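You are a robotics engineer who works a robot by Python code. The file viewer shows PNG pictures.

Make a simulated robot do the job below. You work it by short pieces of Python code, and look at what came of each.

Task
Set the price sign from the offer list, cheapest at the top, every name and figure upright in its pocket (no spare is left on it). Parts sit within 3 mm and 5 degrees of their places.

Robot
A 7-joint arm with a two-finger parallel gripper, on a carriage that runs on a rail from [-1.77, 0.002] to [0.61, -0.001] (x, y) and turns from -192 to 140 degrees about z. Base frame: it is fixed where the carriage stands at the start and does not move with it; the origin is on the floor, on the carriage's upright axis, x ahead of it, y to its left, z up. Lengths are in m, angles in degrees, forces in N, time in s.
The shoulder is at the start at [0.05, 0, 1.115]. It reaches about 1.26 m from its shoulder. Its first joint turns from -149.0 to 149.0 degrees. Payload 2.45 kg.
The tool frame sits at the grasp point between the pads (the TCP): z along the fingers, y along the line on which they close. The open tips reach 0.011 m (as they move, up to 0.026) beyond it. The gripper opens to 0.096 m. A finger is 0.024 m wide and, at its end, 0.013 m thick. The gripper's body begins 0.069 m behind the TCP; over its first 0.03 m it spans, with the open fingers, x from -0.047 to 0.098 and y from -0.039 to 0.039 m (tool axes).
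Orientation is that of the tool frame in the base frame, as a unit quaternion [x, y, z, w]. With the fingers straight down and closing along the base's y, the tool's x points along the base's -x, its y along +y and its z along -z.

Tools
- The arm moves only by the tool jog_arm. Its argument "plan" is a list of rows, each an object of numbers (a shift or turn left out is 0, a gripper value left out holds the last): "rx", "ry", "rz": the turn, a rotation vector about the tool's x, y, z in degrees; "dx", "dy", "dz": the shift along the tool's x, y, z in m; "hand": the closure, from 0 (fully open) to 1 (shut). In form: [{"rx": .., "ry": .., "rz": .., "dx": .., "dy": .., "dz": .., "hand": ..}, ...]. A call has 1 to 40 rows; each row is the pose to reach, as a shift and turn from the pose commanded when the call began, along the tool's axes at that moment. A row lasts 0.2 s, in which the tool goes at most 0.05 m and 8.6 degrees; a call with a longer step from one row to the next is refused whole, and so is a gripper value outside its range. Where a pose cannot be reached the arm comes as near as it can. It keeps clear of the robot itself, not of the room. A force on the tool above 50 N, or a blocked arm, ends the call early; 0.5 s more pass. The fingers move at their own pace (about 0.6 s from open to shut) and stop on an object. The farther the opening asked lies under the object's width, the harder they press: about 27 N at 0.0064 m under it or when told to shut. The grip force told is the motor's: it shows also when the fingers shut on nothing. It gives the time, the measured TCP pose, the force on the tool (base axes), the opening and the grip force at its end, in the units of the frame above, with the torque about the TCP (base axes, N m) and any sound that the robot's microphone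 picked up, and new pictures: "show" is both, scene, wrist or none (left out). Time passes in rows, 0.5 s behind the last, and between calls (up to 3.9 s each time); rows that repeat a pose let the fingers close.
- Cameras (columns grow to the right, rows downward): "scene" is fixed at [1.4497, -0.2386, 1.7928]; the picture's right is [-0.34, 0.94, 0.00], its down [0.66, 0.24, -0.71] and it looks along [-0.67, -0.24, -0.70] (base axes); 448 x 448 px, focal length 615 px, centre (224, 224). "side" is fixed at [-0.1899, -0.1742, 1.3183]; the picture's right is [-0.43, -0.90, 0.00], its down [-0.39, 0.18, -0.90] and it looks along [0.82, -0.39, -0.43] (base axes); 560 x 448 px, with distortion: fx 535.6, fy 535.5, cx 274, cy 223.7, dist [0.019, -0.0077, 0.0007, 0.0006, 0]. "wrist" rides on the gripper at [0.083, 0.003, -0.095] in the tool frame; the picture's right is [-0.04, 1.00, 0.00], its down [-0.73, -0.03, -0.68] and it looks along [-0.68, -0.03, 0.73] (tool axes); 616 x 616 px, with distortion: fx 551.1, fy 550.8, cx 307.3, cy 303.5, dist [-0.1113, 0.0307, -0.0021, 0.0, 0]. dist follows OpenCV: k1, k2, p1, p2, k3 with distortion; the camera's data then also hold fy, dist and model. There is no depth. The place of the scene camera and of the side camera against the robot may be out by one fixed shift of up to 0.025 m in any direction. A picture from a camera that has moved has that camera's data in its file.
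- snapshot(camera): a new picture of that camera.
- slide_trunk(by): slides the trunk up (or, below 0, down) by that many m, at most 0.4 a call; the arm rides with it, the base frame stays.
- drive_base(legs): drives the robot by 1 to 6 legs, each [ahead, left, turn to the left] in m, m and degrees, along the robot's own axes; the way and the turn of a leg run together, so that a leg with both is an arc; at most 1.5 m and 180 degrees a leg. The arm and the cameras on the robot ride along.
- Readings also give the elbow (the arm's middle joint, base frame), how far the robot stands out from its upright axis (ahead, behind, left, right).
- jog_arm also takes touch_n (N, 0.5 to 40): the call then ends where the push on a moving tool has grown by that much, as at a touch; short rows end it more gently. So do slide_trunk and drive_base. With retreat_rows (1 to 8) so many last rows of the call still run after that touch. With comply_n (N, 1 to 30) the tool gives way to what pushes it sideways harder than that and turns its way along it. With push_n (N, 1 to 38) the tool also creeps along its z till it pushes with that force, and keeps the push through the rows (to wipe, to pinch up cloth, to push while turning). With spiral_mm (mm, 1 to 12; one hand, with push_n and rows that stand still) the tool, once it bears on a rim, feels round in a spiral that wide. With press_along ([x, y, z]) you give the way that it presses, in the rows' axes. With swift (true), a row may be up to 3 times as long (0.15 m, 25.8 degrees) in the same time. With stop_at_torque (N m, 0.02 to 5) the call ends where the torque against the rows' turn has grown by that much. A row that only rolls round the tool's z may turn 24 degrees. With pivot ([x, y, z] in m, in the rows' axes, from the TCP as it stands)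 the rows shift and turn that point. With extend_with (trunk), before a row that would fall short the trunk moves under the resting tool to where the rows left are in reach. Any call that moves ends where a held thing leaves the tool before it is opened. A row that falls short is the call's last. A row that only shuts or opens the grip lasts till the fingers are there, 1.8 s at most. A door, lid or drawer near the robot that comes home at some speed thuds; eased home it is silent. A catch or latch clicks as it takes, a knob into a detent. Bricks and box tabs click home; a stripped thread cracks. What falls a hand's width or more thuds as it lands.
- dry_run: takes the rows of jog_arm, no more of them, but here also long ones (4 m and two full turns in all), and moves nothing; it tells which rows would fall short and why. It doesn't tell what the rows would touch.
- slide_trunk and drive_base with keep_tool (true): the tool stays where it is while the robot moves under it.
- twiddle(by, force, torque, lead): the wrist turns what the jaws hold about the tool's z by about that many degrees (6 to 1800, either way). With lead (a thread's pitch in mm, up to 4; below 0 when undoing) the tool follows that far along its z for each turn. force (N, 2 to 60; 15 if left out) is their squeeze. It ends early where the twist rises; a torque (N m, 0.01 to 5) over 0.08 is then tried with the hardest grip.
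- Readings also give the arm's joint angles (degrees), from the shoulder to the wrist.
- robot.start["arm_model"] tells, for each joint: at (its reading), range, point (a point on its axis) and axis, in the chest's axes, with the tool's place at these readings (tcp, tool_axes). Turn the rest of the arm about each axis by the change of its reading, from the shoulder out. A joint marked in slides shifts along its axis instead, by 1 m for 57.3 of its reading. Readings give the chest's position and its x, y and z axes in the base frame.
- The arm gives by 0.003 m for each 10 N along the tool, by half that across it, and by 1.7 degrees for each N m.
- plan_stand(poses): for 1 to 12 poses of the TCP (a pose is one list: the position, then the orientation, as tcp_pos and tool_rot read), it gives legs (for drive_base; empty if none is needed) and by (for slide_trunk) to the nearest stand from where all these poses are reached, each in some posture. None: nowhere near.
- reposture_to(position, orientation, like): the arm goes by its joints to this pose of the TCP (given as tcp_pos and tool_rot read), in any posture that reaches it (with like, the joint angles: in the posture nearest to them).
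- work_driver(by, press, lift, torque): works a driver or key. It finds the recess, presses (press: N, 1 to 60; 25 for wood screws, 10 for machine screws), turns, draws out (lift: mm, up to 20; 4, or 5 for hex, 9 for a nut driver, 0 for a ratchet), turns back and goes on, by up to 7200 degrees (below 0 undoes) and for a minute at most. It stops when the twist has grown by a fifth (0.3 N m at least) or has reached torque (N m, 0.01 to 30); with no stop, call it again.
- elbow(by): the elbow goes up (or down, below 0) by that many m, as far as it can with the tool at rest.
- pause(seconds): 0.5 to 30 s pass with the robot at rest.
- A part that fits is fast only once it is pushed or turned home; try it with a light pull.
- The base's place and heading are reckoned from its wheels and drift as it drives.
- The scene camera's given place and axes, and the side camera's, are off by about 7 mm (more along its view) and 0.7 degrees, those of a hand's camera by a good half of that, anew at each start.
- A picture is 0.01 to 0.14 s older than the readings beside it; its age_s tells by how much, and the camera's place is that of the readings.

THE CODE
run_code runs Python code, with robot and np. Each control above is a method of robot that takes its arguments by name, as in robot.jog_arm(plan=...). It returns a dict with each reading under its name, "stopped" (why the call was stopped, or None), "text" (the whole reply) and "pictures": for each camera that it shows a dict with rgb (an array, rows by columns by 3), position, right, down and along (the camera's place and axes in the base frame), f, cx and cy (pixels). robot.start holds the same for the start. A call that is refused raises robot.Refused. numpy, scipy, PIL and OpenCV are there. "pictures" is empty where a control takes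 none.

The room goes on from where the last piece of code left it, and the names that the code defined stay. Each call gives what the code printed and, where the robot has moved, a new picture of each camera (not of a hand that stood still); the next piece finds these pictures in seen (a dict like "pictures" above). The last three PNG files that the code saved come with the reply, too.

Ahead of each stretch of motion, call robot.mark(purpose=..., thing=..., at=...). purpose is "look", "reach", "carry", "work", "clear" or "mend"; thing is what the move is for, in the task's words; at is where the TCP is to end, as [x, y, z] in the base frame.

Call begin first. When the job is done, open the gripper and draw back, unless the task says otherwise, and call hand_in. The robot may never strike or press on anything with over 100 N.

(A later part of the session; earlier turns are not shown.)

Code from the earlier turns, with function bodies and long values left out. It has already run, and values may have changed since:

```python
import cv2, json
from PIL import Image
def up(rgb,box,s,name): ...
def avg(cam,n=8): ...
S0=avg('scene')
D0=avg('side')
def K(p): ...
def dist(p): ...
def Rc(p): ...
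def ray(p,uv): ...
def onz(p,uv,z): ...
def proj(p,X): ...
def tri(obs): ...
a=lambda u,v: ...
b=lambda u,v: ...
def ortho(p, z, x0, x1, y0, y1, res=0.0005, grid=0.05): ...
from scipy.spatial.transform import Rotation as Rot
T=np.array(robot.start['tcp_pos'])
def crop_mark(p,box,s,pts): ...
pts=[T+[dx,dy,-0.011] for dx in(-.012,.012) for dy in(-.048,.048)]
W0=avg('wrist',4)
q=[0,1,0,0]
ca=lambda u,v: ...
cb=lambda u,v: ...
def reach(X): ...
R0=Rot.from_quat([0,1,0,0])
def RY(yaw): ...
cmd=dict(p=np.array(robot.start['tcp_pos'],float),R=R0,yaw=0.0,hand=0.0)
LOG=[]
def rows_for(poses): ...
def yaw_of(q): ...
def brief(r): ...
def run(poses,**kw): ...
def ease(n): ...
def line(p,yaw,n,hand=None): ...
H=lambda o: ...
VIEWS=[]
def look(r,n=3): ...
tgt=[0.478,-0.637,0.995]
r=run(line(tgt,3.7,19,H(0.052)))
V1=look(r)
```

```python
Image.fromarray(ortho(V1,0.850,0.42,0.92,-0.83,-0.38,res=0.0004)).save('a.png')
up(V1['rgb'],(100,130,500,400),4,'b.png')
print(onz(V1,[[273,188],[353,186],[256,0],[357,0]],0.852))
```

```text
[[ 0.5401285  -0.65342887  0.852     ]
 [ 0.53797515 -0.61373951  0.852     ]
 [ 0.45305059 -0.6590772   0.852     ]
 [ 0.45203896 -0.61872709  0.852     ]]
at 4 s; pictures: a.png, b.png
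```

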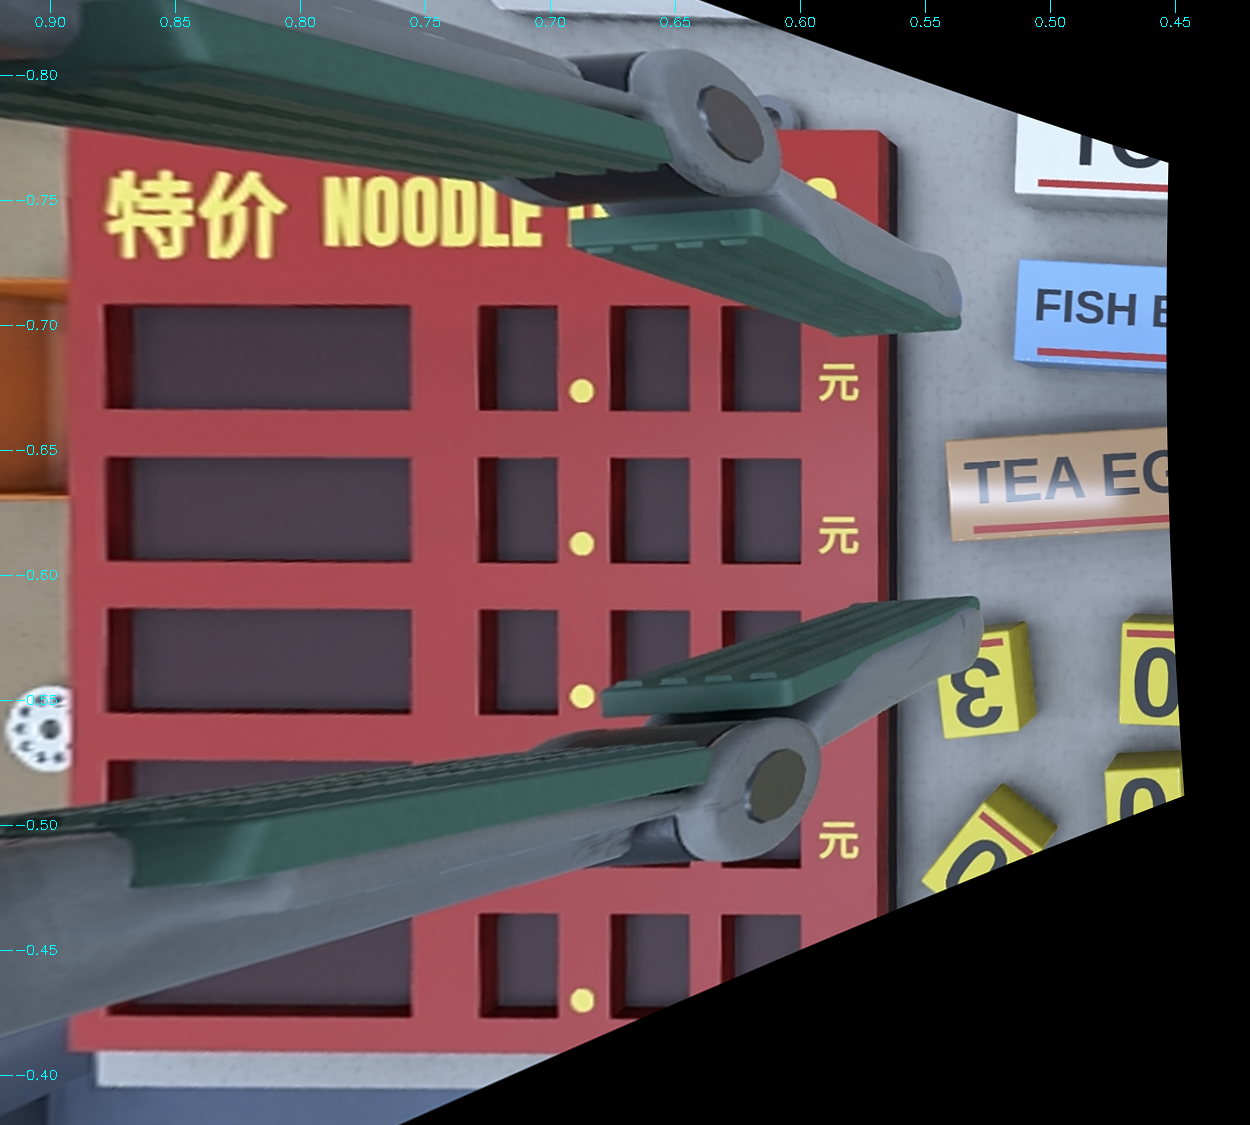

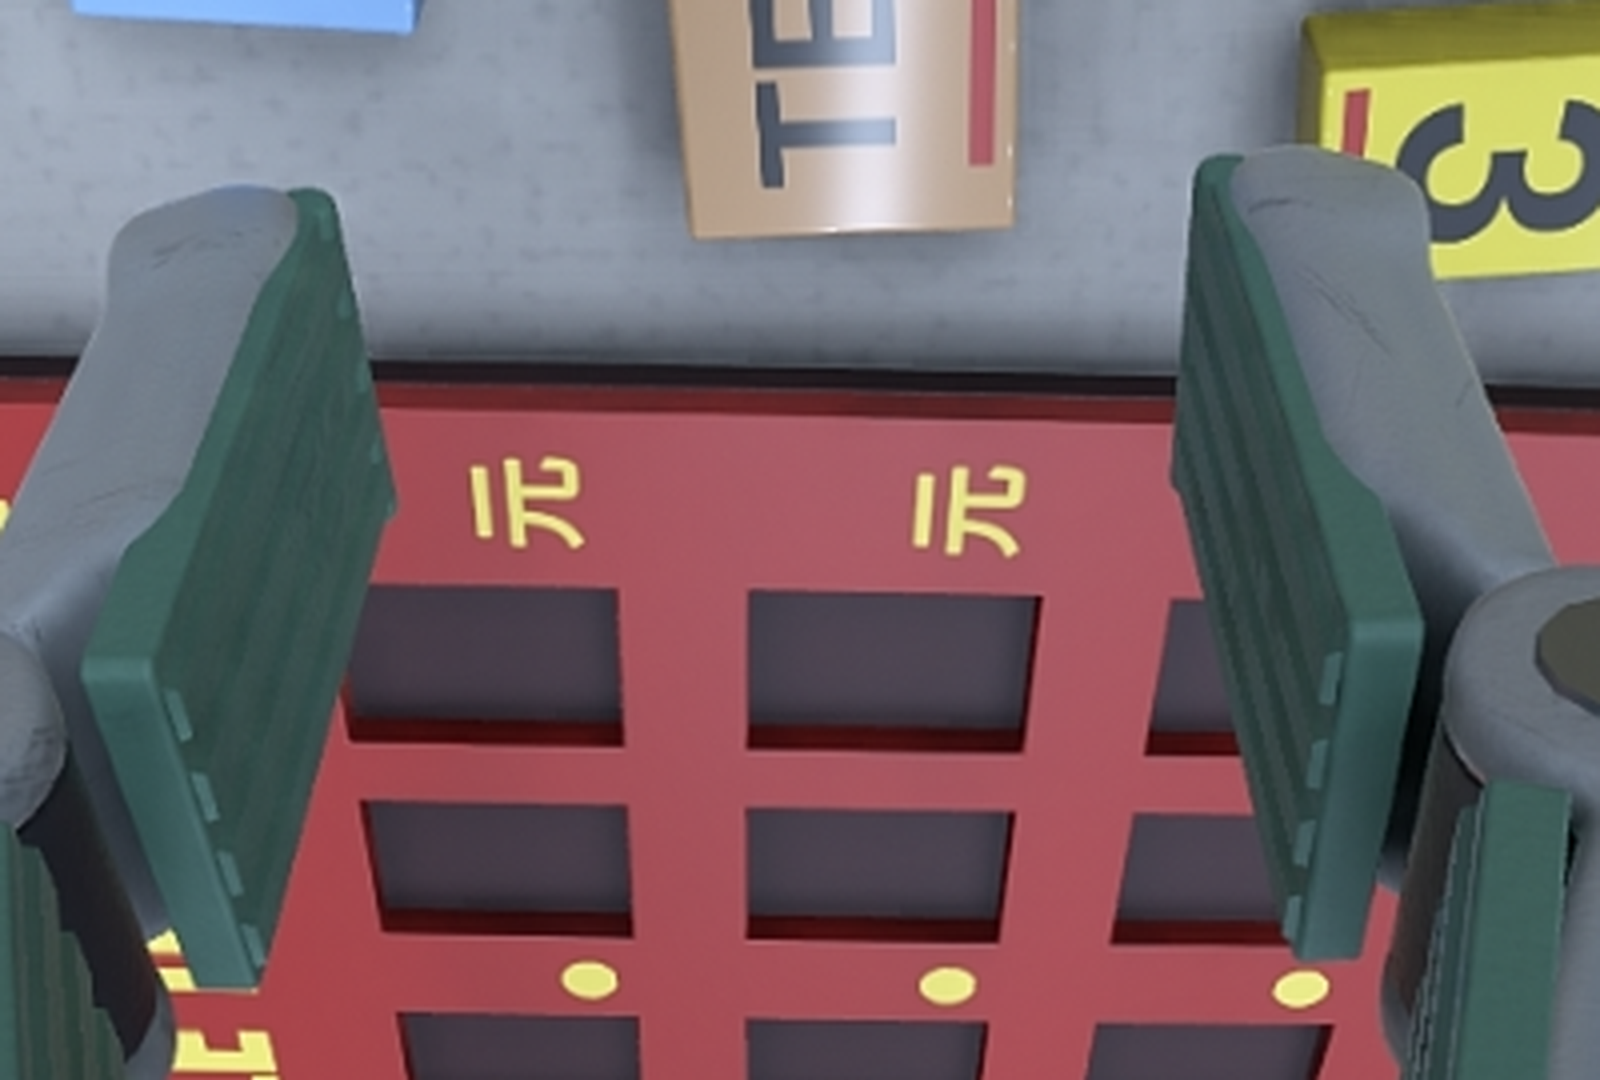

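```python
from scipy.optimize import least_squares
def orth(M):
    U,_,Vt=np.linalg.svd(M); return U@Vt
Rn=orth(R0.as_matrix().T@Rc(W0)); tn=R0.as_matrix().T@(W0['position']-T)
print(tn,Rn.T)
def toolpose(p):
    Rt=orth(Rc(p))@Rn.T; return p['tcp'].copy(),Rt
t1,Rt1=toolpose(V1); print(Rt1.T@(V1['position']-t1), yaw_of(Rot.from_matrix(Rt1).as_quat()))
def camtool(he):
    R=Rot.from_rotvec(he[3:6]).as_matrix()@Rn
    return dict(position=tn+he[:3],right=R[:,0],down=R[:,1],along=R[:,2],f=W0['f'],fy=W0['fy'],cx=W0['cx'],cy=W0['cy'],dist=W0['dist'])
f1=np.array([(335,190),(397,505),(150,660),(258,990),(1195,156),(1172,475),(1353,622),(1298,960)])/4+[100-.5,130-.5]
f0=np.array([(155,425),(213,583),(5,712),(90,858),(1012,395),(975,560),(1162,675),(1095,835)])/2-.5
def pads(o,w,L,zt): return [[sx*w,sy*o/2,zt-l] for sy in(-1,1) for l in(0,L) for sx in(1,-1)]
def res(x):
    c=camtool(x[:6]); w,L,z1,do=x[6:]
    return np.r_[(proj(c,pads(.0959+do,w,L,.011))-f0).ravel(),(proj(c,pads(.0516+do,w,L,z1))-f1).ravel(),x[3:6]/np.radians(.3),x[:3]/.004,do/0.001]
s=least_squares(res,np.r_[np.zeros(6),.011,.038,.022,0],x_scale=1e-3)
print(np.round(s.x[:3]*1e3,2),np.round(np.degrees(s.x[3:6]),2),np.round(s.x[6:]*1e3,2),np.round(s.fun,1))
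HE=s.x[:6].copy()
def cam(p,he=None):
    he=HE if he is None else he
    t,Rt=toolpose(p); c=camtool(he); q=dict(p)
    q.update(position=t+Rt@c['position'],right=Rt@c['right'],down=Rt@c['down'],along=Rt@c['along']); return q
print(onz(cam(V1),[[273,189],[353,186.5],[256,0],[357,0]],0.852))
```

```text
[ 0.0832  0.0025 -0.0947] [[-3.86396281e-02  9.99253000e-01  6.48720653e-04]
 [-7.33012009e-01 -2.79032566e-02 -6.79643144e-01]
 [-6.79117350e-01 -2.67366784e-02  7.33542620e-01]]
[ 0.08243587  0.00152123 -0.09689207] [ 0.0732919  -0.20387307  3.66700999]
[-6.14  3.16 -2.12] [-0.48  1.17 -0.12] [11.62 44.53 25.11  3.03] [-0.1  0.8 -1.9 -1.7 -2.5 -2.7  2.5  3.7  1.4  0.2  2.  -2.8 -0.6 -1.5
 -2.4  2.2 -2.6  1.1 -2.7 -2.2  3.8  0.9  2.6  0.1  3.4  1.3  3.  -1.5
 -2.9  0.9 -2.2  0.3 -1.6  3.9 -0.4 -1.5  0.8 -0.5  3. ]
[[ 0.53901429 -0.64679539  0.852     ]
 [ 0.53670653 -0.60755319  0.852     ]
 [ 0.45290109 -0.65269042  0.852     ]
 [ 0.45187588 -0.61253634  0.852     ]]
at 4 s; pictures: none, as the robot has not moved
```

```python
r=run(line([0.478,-0.635,0.897],3.7,6))
V2=look(r)
tn=np.array([0.083,0.003,-0.095])
def toolpose(p):
    Rt=orth(Rc(p))@Rn.T; return p['position']-Rt@tn,Rt
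for v in (W0,V1,V2):
    t,Rt=toolpose(v); print(np.round(t,4),np.round(yaw_of(Rot.from_matrix(Rt).as_quat()),2),v['tcp'],np.round(yaw_of(v['q']),2))
for i in range(3):
    s_=robot.snapshot(camera='wrist'); print(s_['pictures']['wrist']['position'],s_['pictures']['wrist']['along'],s_['text'][:200])
print(r['text'])
```

```text
t 6.0 stop None | tcp [0.476, -0.6357, 0.8975] err mm [-2.  -0.7  0.5] rpy [ 0.11 -0.23  3.67] F [-0.4, 0.3, 0.1] M [0.02, -0.03, -0.01] open 0.0516 grip 0.0 j [56.2, 89.9, 8.7, 8.7, 0.2, -89.8, -59.9] chest z 1.1153 []
[ 0.8822 -0.2394  1.1353] [0. 0. 0.] [ 0.8824 -0.2389  1.1356] [0. 0. 0.]
[ 0.479  -0.6377  0.996 ] [ 0.07 -0.2   3.67] [ 0.4783 -0.6363  0.9941] [ 0.1  -0.35  3.78]
[ 0.477  -0.6347  0.8975] [ 0.01 -0.18  3.64] [ 0.476  -0.6357  0.8975] [ 0.11 -0.23  3.67]
[ 0.3937 -0.637   0.9922] [ 0.6817  0.0167 -0.7314] taken
[ 0.3937 -0.637   0.9922] [ 0.6817  0.0167 -0.7314] taken
[ 0.3937 -0.637   0.9922] [ 0.6817  0.0167 -0.7314] taken
time: 6.0
tcp_pos: [0.476, -0.6357, 0.8975]
tool_rot: [-0.032, 0.999, 0.001, 0.002]
wrist_force: [-0.4, 0.3, 0.1]
wrist_torque: [0.02, -0.03, -0.01]
opening: 0.0516
gripper_force: 0.0
joint angles: [56.2, 89.9, 8.7, 8.7, 0.2, -89.8, -59.9]
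elbow: [0.4218, -0.5528, 1.115]
joints allow a turn about the tool's z of: [230.0, -110.0]
trunk travel left (down, up): [-0.62, 0.09]
robot x, y, heading: [-0.0016, 0.0009, 0.1]
stands out: [0.82, 1.98, 0.249, 0.687]
chest position: [0.0009, 0.0001, 1.1153]
chest axes: [[1.0, 0.0, 0.0], [0.0, 1.0, 0.0], [0.0, 0.0, 1.0]]
at 6 s; pictures: scene, wrist, side
```

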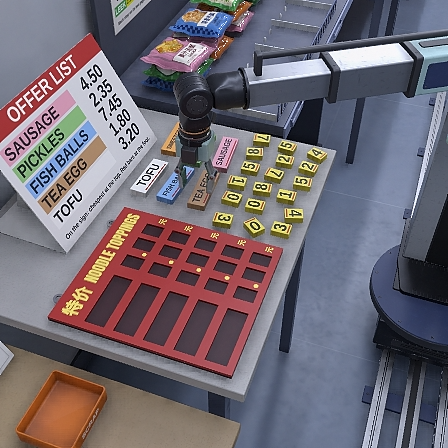

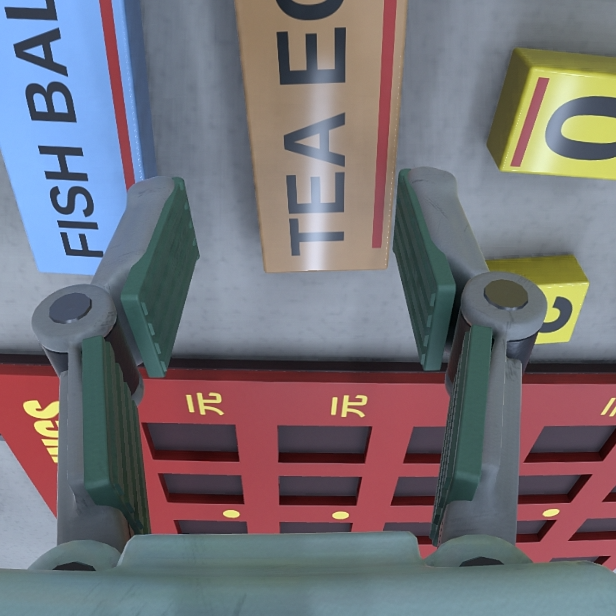

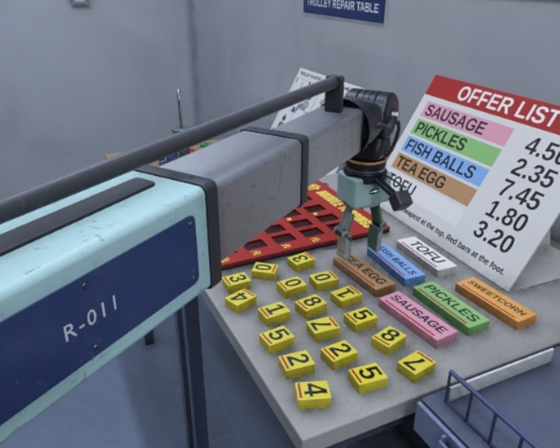

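```python
from scipy.ndimage import map_coordinates, gaussian_filter1d
INTR=dict(f=W0['f'],fy=W0['fy'],cx=W0['cx'],cy=W0['cy'],dist=W0['dist'])
def mk(pos,R,base=None):
    q=dict(INTR if base is None else base); q.update(position=np.array(pos),right=R[:,0],down=R[:,1],along=R[:,2]); return q
def undist(p,uv):
    if len(uv)==0: return np.zeros((0,3))
    n=cv2.undistortPointsIter(np.array(uv,float).reshape(-1,1,2),K(p),dist(p),None,None,(3,50,1e-9)).reshape(-1,2); return np.c_[n,np.ones(len(n))]
def edge_pts(c,rgb,A,B,out,rad,ok,step=3,trim=0.12,mask=None,w=None):
    # edge points of segment AB; out: 3D way to the outer side; ok(inner colour, outer colour)
    A=np.array(A);B=np.array(B)
    for Q in (A,B,):
        if (Q-c['position'])@c['along']<0.02: return np.zeros((0,2))
    uv=proj(c,[A,B]); n=int(min(60,np.linalg.norm(uv[0]-uv[1])/step))
    if n<2: return np.zeros((0,2))
    X=A+(B-A)*np.linspace(trim,1-trim,n)[:,None]
    cc=(X-c['position'])@Rc(c); X=X[(cc[:,0]**2+cc[:,1]**2)/cc[:,2]**2<0.8]
    if len(X)==0: return np.zeros((0,2))
    u=proj(c,X); t=proj(c,X+(B-A)*1e-3)-u; t/=np.linalg.norm(t,axis=1)[:,None]
    nr=np.c_[-t[:,1],t[:,0]]; nr*=np.sign(((proj(c,X+np.array(out)*1e-3)-u)*nr).sum(1))[:,None]
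    s=np.arange(-rad-3,rad+3.01,.25); G=u[:,None]+nr[:,None]*s[None,:,None]
    h,wd=rgb.shape[:2]
    good=(G[...,0].min(1)>1)&(G[...,0].max(1)<wd-2)&(G[...,1].min(1)>1)&(G[...,1].max(1)<h-2)
    prof=np.stack([map_coordinates(rgb[...,k].astype(np.float32),[G[...,1],G[...,0]],order=1,mode='nearest') for k in range(3)],-1)
    g=gaussian_filter1d(prof,2.5,axis=1,order=1); g=np.linalg.norm(g,axis=2) if w is None else g@np.array(w,float)
    o=[]
    for i in np.where(good)[0]:
        gi=g[i]; pk=[j for j in range(12,len(s)-12) if gi[j]>=gi[j-1] and gi[j]>gi[j+1] and gi[j]>1.5]
        for j in sorted(pk,key=lambda j:-gi[j]):
            if ok(prof[i,j-10:j-6].mean(0),prof[i,j+7:j+11].mean(0)):
                d=.5*(gi[j-1]-gi[j+1])/(gi[j-1]-2*gi[j]+gi[j+1]); q=u[i]+nr[i]*(s[j]+.25*d)
                if mask is None or not mask[int(q[1]),int(q[0])]: o.append(q)
                break
    return np.array(o).reshape(-1,2)
def line_res(pos,R,A,B,N,f=551.):
    l=np.cross((A-pos)@R,(B-pos)@R); return f*(l*N).sum(-1)/np.linalg.norm(l[...,:2],axis=-1)
isred=lambda c:c[0]>115 and c[0]>1.35*c[1] and c[0]>1.25*c[2] and c[2]>0.9*c[1]
okp=lambda i,o:isred(o) and i[0]<o[0]-35 and i[1]<100 and i[0]>i[1]-3
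# sign: x,y,z of row 1 / last figure pocket, yaw, row pitch, col offsets (3), pocket h, w, name w
SG=np.array([0.6145,-0.683,0.849,0.0,0.061,0.0446,0.0972,0.2013,0.0416,0.0316,0.1216])
def Rz(a): return np.array([[np.cos(a),-np.sin(a),0],[np.sin(a),np.cos(a),0],[0,0,1]])
def pocket(row,col,sg=None):
    sg=SG if sg is None else sg
    return sg[:3]+Rz(sg[3])@np.array([[sg[7],sg[6],sg[5],0][col],row*sg[4],0])
SIDES=[((1,-1),(1,1),(1,0)),((-1,-1),(-1,1),(-1,0)),((-1,1),(1,1),(0,1)),((-1,-1),(1,-1),(0,-1))]
def pedge(row,col,k,sg=None):
    sg=SG if sg is None else sg
    c=pocket(row,col,sg); hw=np.array([(sg[10] if col==0 else sg[9])/2,sg[8]/2]); R=Rz(sg[3]); a_,b_,o=SIDES[k]
    return c+R@np.r_[hw*a_,0],c+R@np.r_[hw*b_,0],R@np.r_[o,0]
FILLED=set()
def sign_obs(c,rgb,rad,skip=None,mask=None):
    O=[]; skip=FILLED if skip is None else skip
    for row in range(5):
        for col in range(4):
            if (row,col) in skip: continue
            for k in range(4):
                A,B,o=pedge(row,col,k); uv=edge_pts(c,rgb,A,B,o,rad,okp,mask=mask,w=(1,0.3,0.3))
                if len(uv)>=3: O.append(((row,col,k),uv,undist(c,uv)))
    return O
def sign_res(pos,R,O,sg=None):
    return np.concatenate([line_res(pos,R,*pedge(*key,sg)[:2],N) for key,uv,N in O]) if O else np.zeros(0)
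def perturb(c,x): return c['position']+x[:3],Rot.from_rotvec(x[3:6]).as_matrix()@orth(Rc(c))
def locate(v,rads=(14,6,3),mask=None,sp=.003,sr=.5,verbose=True):
    c0=cam(v); c=c0; x=np.zeros(6); v.setdefault('skip',set(FILLED))
    for rad in rads:
        O=sign_obs(c,v['rgb'],rad,v['skip'],mask)
        s=least_squares(lambda x:np.r_[sign_res(*perturb(c0,x),O),x[:3]/sp,x[3:]/np.radians(sr)],x,x_scale=1e-3,loss='soft_l1',f_scale=.5); x=s.x
        c=mk(*perturb(c0,x),v)
    v['O']=O; v['fit']=perturb(c0,x)
    if verbose: print('n',len(s.fun)-6,'med',np.round(np.median(abs(s.fun[:-6])),2),'d',np.round(x[:3]*1e3,2),np.round(np.degrees(x[3:]),2))
    return c
def show_obs(v,Os,name,s=2):
    im=cv2.resize(v['rgb'],None,fx=s,fy=s,interpolation=cv2.INTER_CUBIC)
    for key,uv,N in Os:
        for u in uv: cv2.circle(im,tuple(int(round(t)) for t in (u+.5)*s-.5),1,(0,255,0),-1)
    Image.fromarray(im).save(name)
HE=np.array([-.003,.004,0,0,0,0.])
for v in (V1,V2): locate(v)
def ba(views):
    c0=[mk(*v['fit']) for v in views]
    def res(x):
        he=x[:6]; sg=x[6:17]; o=[he[:3]/.004,he[3:]/np.radians(.4),[(sg[4]-.061)/.0002]]
        for i,v in enumerate(views):
            pos,R=perturb(c0[i],x[17+6*i:23+6*i]); c=cam(v,he)
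            rr=sign_res(pos,R,v['O'],sg); o+=[np.sign(rr)*np.sqrt(2*(np.sqrt(1+(rr/.3)**2)-1))*.5,(pos-c['position'])/.0007,Rot.from_matrix(R@orth(Rc(c)).T).as_rotvec()/np.radians(.07)]
        return np.concatenate(o)
    s=least_squares(res,np.r_[HE,SG,np.zeros(6*len(views))],x_scale=1e-3)
    sd=np.sqrt(np.diag(np.linalg.inv(s.jac.T@s.jac)))
    print('HE',np.round(s.x[:3]*1e3,2),np.round(np.degrees(s.x[3:6]),2),'sd',np.round(sd[:3]*1e3,1),np.round(np.degrees(sd[3:6]),2)); print('SG',np.round(s.x[6:17]*1e3,2),np.round(sd[6:17]*1e3,2))
    return s.x
x=ba([V1,V2])
show_obs(V1,V1['O'],'a.png'); show_obs(V2,V2['O'],'b.png')
```

```text
n 948 med 0.23 d [-3.87 -2.37 -0.96] [0.24 0.   0.23]
n 668 med 0.15 d [-3.42 -2.97 -2.2 ] [ 0.22 -0.03  0.19]
HE [-0.07 -0.06 -0.15] [-0.2  -0.15  0.  ] sd [4. 4. 4.] [0.05 0.06 0.4 ]
SG [ 615.65 -685.31  851.32   -3.52   60.95   44.69   97.53  202.     42.26
   31.81  122.81] [4.1  4.32 4.08 7.04 0.19 0.15 0.32 0.69 0.14 0.11 0.49]
at 6 s; pictures: a.png, b.png
```

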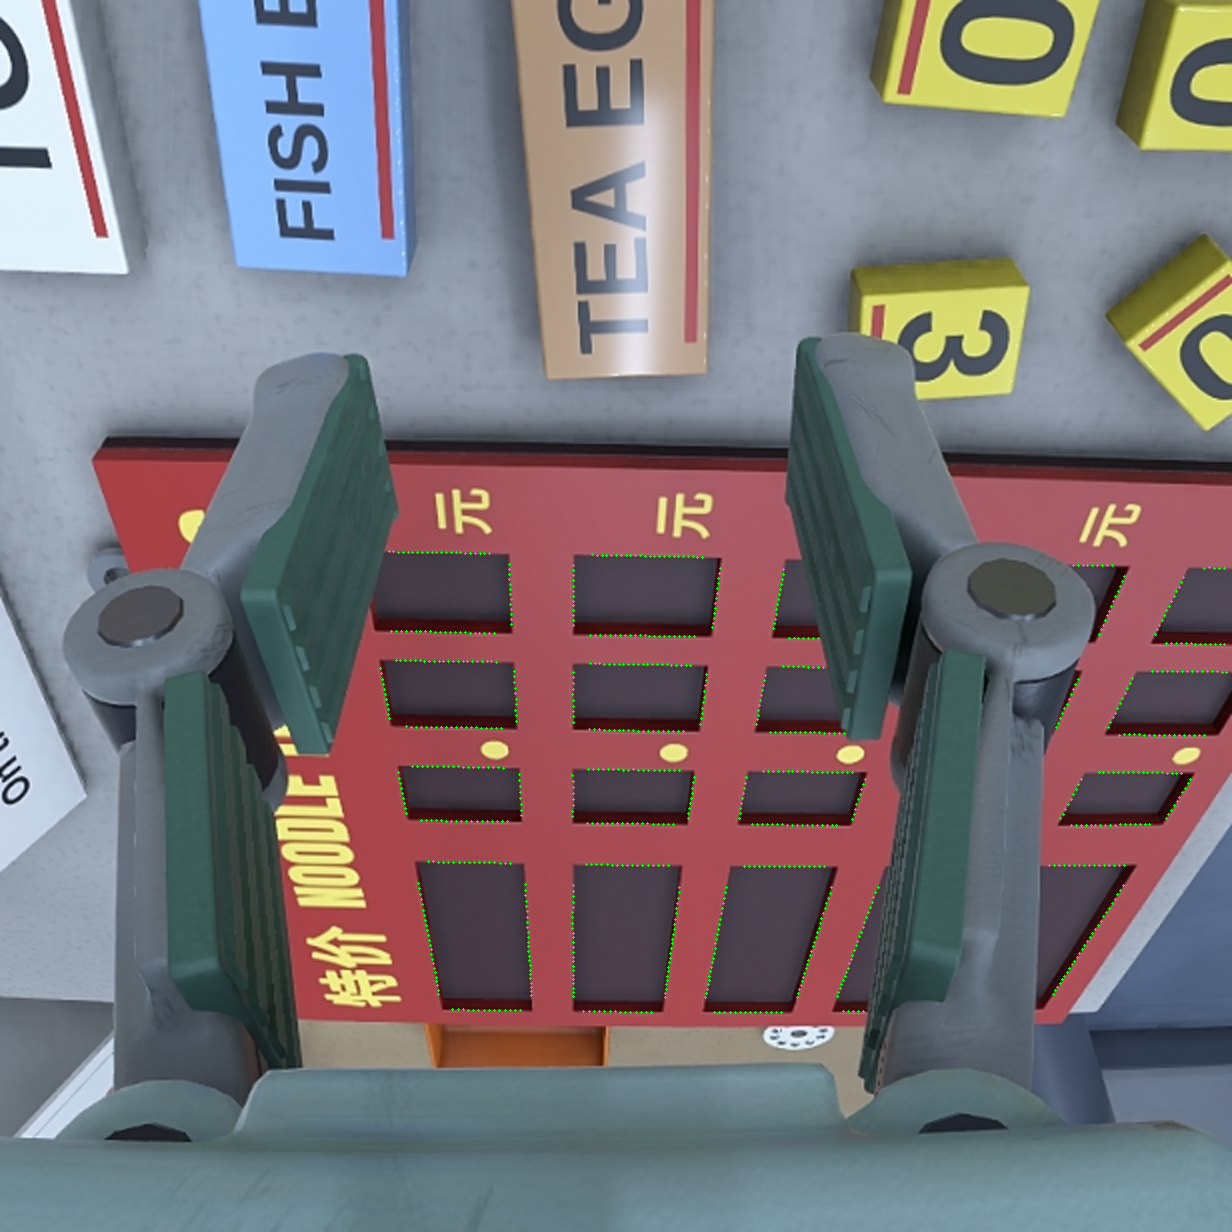

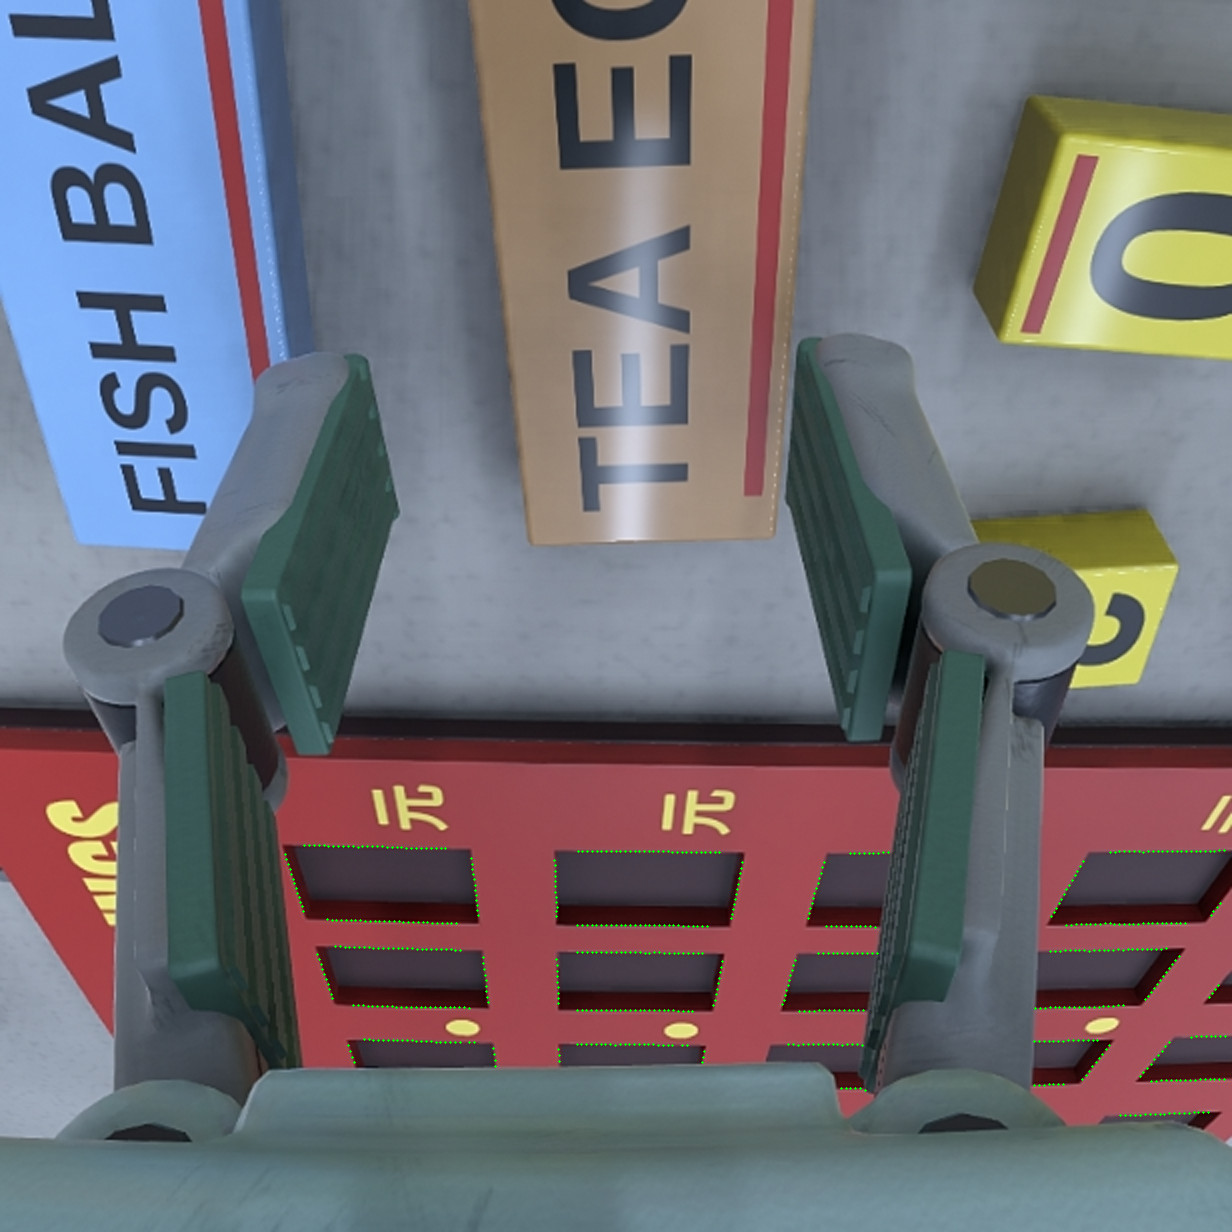

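```python
HE=x[:6].copy(); SG=x[6:17].copy()
c1=locate(V1,(8,3)); c2=locate(V2,(8,3))
h=lambda u,v:np.array([u,v])/2-.5
for n,(p1,p2) in dict(teaL=((546,379),(531,545)),teaR=((706,374),(774,538)),fish=((237,266),(78,543)),zero_top=((887,107),(1001,341)),zero_bot=((870,77),(974,290)),t3top=((1029,286),(1178,564)),t3bot=((1013,258),(1149,510))).items():
    print(n,tri([(c1,h(*p1)),(c2,h(*p2))]))
def height_at(c,uv,X):
    d=ray(c,uv)[0]; o=c['position']; t=np.linalg.norm(X[:2]-o[:2])/np.linalg.norm(d[:2]); return (o+t*d)[2]
X=onz(c2,[h(555,926)],SG[2])[0]; print('pocket floor',height_at(c2,h(556,906),X))
X=onz(c2,[h(600,764)],SG[2])[0]; print('red/black',height_at(c2,h(600,740),X),'table',height_at(c2,h(600,717),X))
def pads(o,w,L,zt,tl): return [[sx*w,sy*(o/2+tl*l),zt-l] for sy in(-1,1) for l in(0,L) for sx in(1,-1)]
def res(x):
    c=camtool(np.r_[x[:3],HE[3:5],x[3]]); w,L,z1,do,z0,tl=x[4:]
    return np.r_[(proj(c,pads(.0959+do,w,L,z0,tl))-f0).ravel()/1.5,(proj(c,pads(.0516+do,w,L,z1,tl))-f1).ravel()/1.5,x[3]/np.radians(.3),x[:3]/.004,do/0.002,(z0-.011)/.0005]
s=least_squares(res,np.r_[np.zeros(4),.011,.038,.022,0,.011,0],x_scale=1e-3)
print(np.round(s.x[:3]*1e3,2),np.round(np.degrees(s.x[3]),2),np.round(s.x[4:]*1e3,2),np.round(s.fun,1))
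im=np.hstack([cv2.resize(V2['rgb'][160:390,110:210],None,fx=5,fy=5,interpolation=cv2.INTER_CUBIC),cv2.resize(V2['rgb'][160:390,380:480],None,fx=5,fy=5,interpolation=cv2.INTER_CUBIC)])
Image.fromarray(im).save('a.png')
im=np.hstack([cv2.resize(W0['rgb'][185:440,0:130],None,fx=5,fy=5,interpolation=cv2.INTER_CUBIC),cv2.resize(W0['rgb'][185:440,480:610],None,fx=5,fy=5,interpolation=cv2.INTER_CUBIC)])
Image.fromarray(im).save('b.png')
```

```text
n 968 med 0.09 d [-0.38  0.47  0.41] [ 0.   -0.02  0.  ]
n 670 med 0.1 d [ 0.39 -0.49 -0.41] [0.   0.02 0.  ]
teaL (array([ 0.62473446, -0.65899237,  0.71614837]), [array([0.7, 0.1]), array([-0.9, -0.1])])
teaR (array([ 0.59718733, -0.5935974 ,  0.74916043]), [array([10.6, -4.5]), array([-13.1,   5.3])])
fish (array([ 0.51129493, -0.72410953,  0.85313302]), [array([-0.1, -0.1]), array([0.2, 0.1])])
zero_top (array([ 0.47367151, -0.57780528,  0.84767473]), [array([ 0.1, -0.1]), array([-0.2,  0.1])])
zero_bot (array([ 0.47028208, -0.58036268,  0.83829369]), [array([ 0.1, -0.1]), array([-0.2,  0.1])])
t3top (array([ 0.51201439, -0.53749578,  0.85287843]), [array([ 0., -0.]), array([-0.,  0.])])
t3bot (array([ 0.51209026, -0.53711609,  0.83776928]), [array([-0.,  0.]), array([ 0., -0.])])
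pocket floor 0.8456987092098704
red/black 0.8449940524595159 table 0.8386954520970527
[-4.    3.43  1.16] 0.07 [11.79 42.78 24.83  1.16 10.98 35.69] [ 1.   1.1  0.7 -0.4 -2.9 -1.9  1.5  1.2 -0.   0.8  0.  -0.8  0.6 -0.7
 -1.3  0.8 -0.3  0.7  0.2 -1.1  0.2  0.6  0.4 -0.6  0.7  0.8  0.5 -0.5
 -0.3  0.6 -0.2 -0.3  0.2 -1.   0.9  0.3  0.6 -0. ]
at 6 s; pictures: a.png, b.png
```

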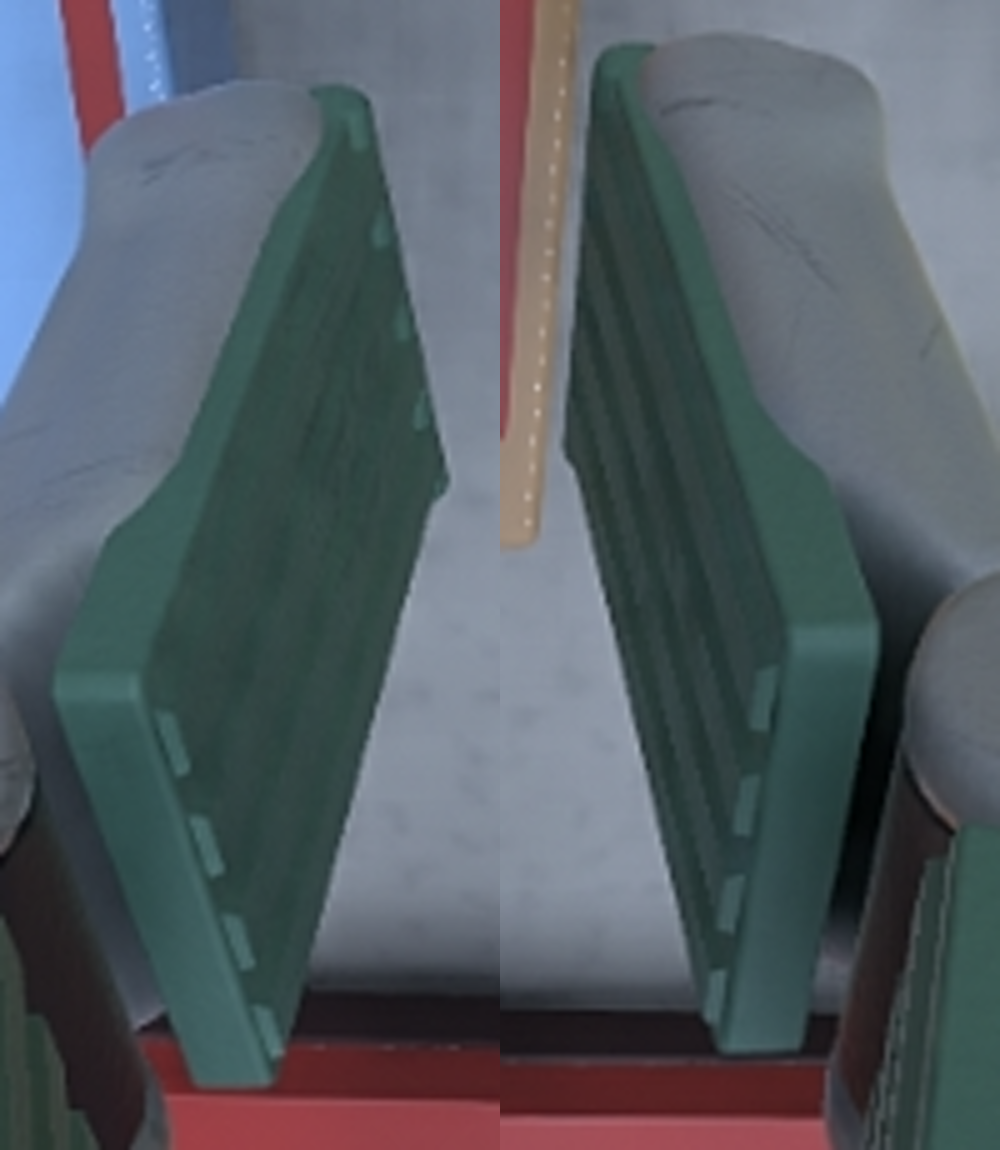

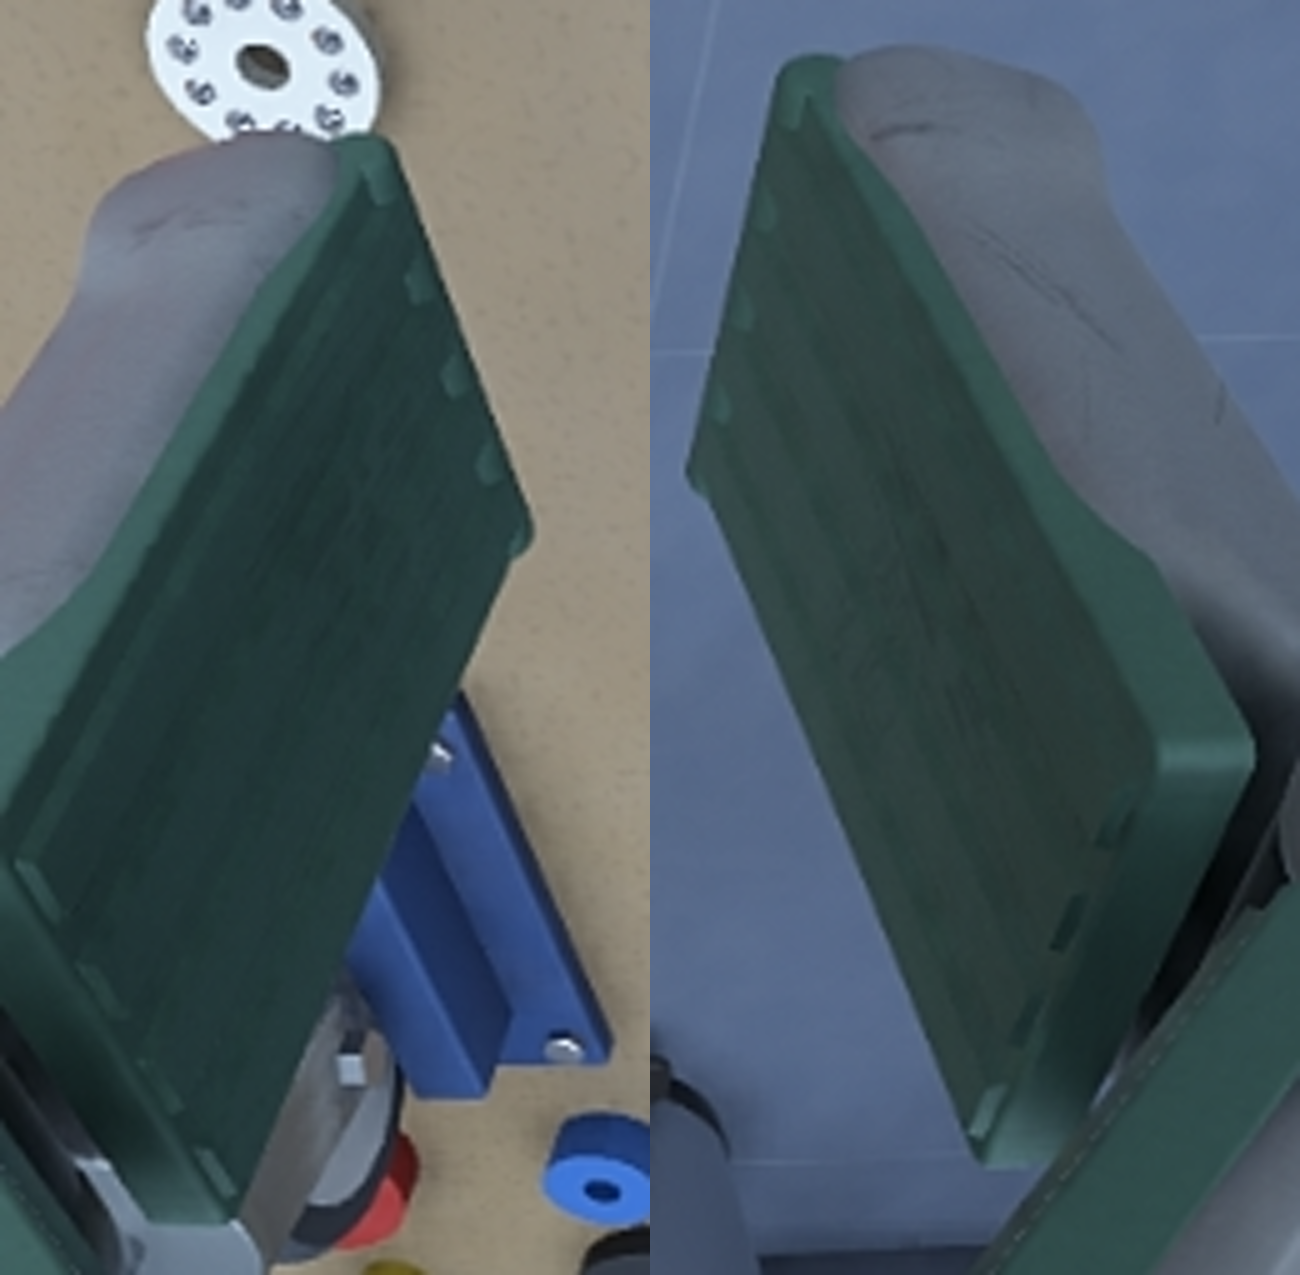

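```python
dH=np.r_[s.x[:3],HE[3:5],s.x[3]]-HE
HE=HE+dH
SG[:3]+=RY(3.7).apply(dH[:3])
c1=locate(V1,(8,3)); c2=locate(V2,(8,3))
ZT=SG[2]+0.0025
D1=avg('side',4); S1=avg('scene',4)
Image.fromarray(np.vstack([ortho(D0,0.857,0.18,0.94,-0.85,-0.38,res=.0007),ortho(D1,0.857,0.18,0.94,-0.85,-0.38,res=.0007)])).save('a.png')
Image.fromarray(np.hstack([ortho(c1,ZT,0.40,0.62,-0.78,-0.50,res=.0003),ortho(c2,ZT,0.40,0.62,-0.78,-0.50,res=.0003)])).save('b.png')
print(SG,ZT)
print(onz(c1,[h(546,379),h(706,374)],ZT),onz(c2,[h(531,545),h(774,538),h(470,0),h(814,0)],ZT))
```

```text
n 968 med 0.09 d [-0.39  0.47  0.4 ] [ 0.   -0.02  0.07]
n 670 med 0.1 d [ 0.38 -0.48 -0.42] [0.   0.02 0.07]
[ 0.61934648 -0.68158043  0.85000945 -0.00351552  0.06094806  0.04468924
  0.09752792  0.20200245  0.04226183  0.03180608  0.12281415] 0.8525094456383128
[[ 0.5441849  -0.64857757  0.85250945]
 [ 0.54183572 -0.60899179  0.85250945]] [[ 0.5133649  -0.64426019  0.85250945]
 [ 0.51099852 -0.60477134  0.85250945]
 [ 0.43128194 -0.64934959  0.85250945]
 [ 0.43022842 -0.60953582  0.85250945]]
at 6 s; pictures: a.png, b.png
```

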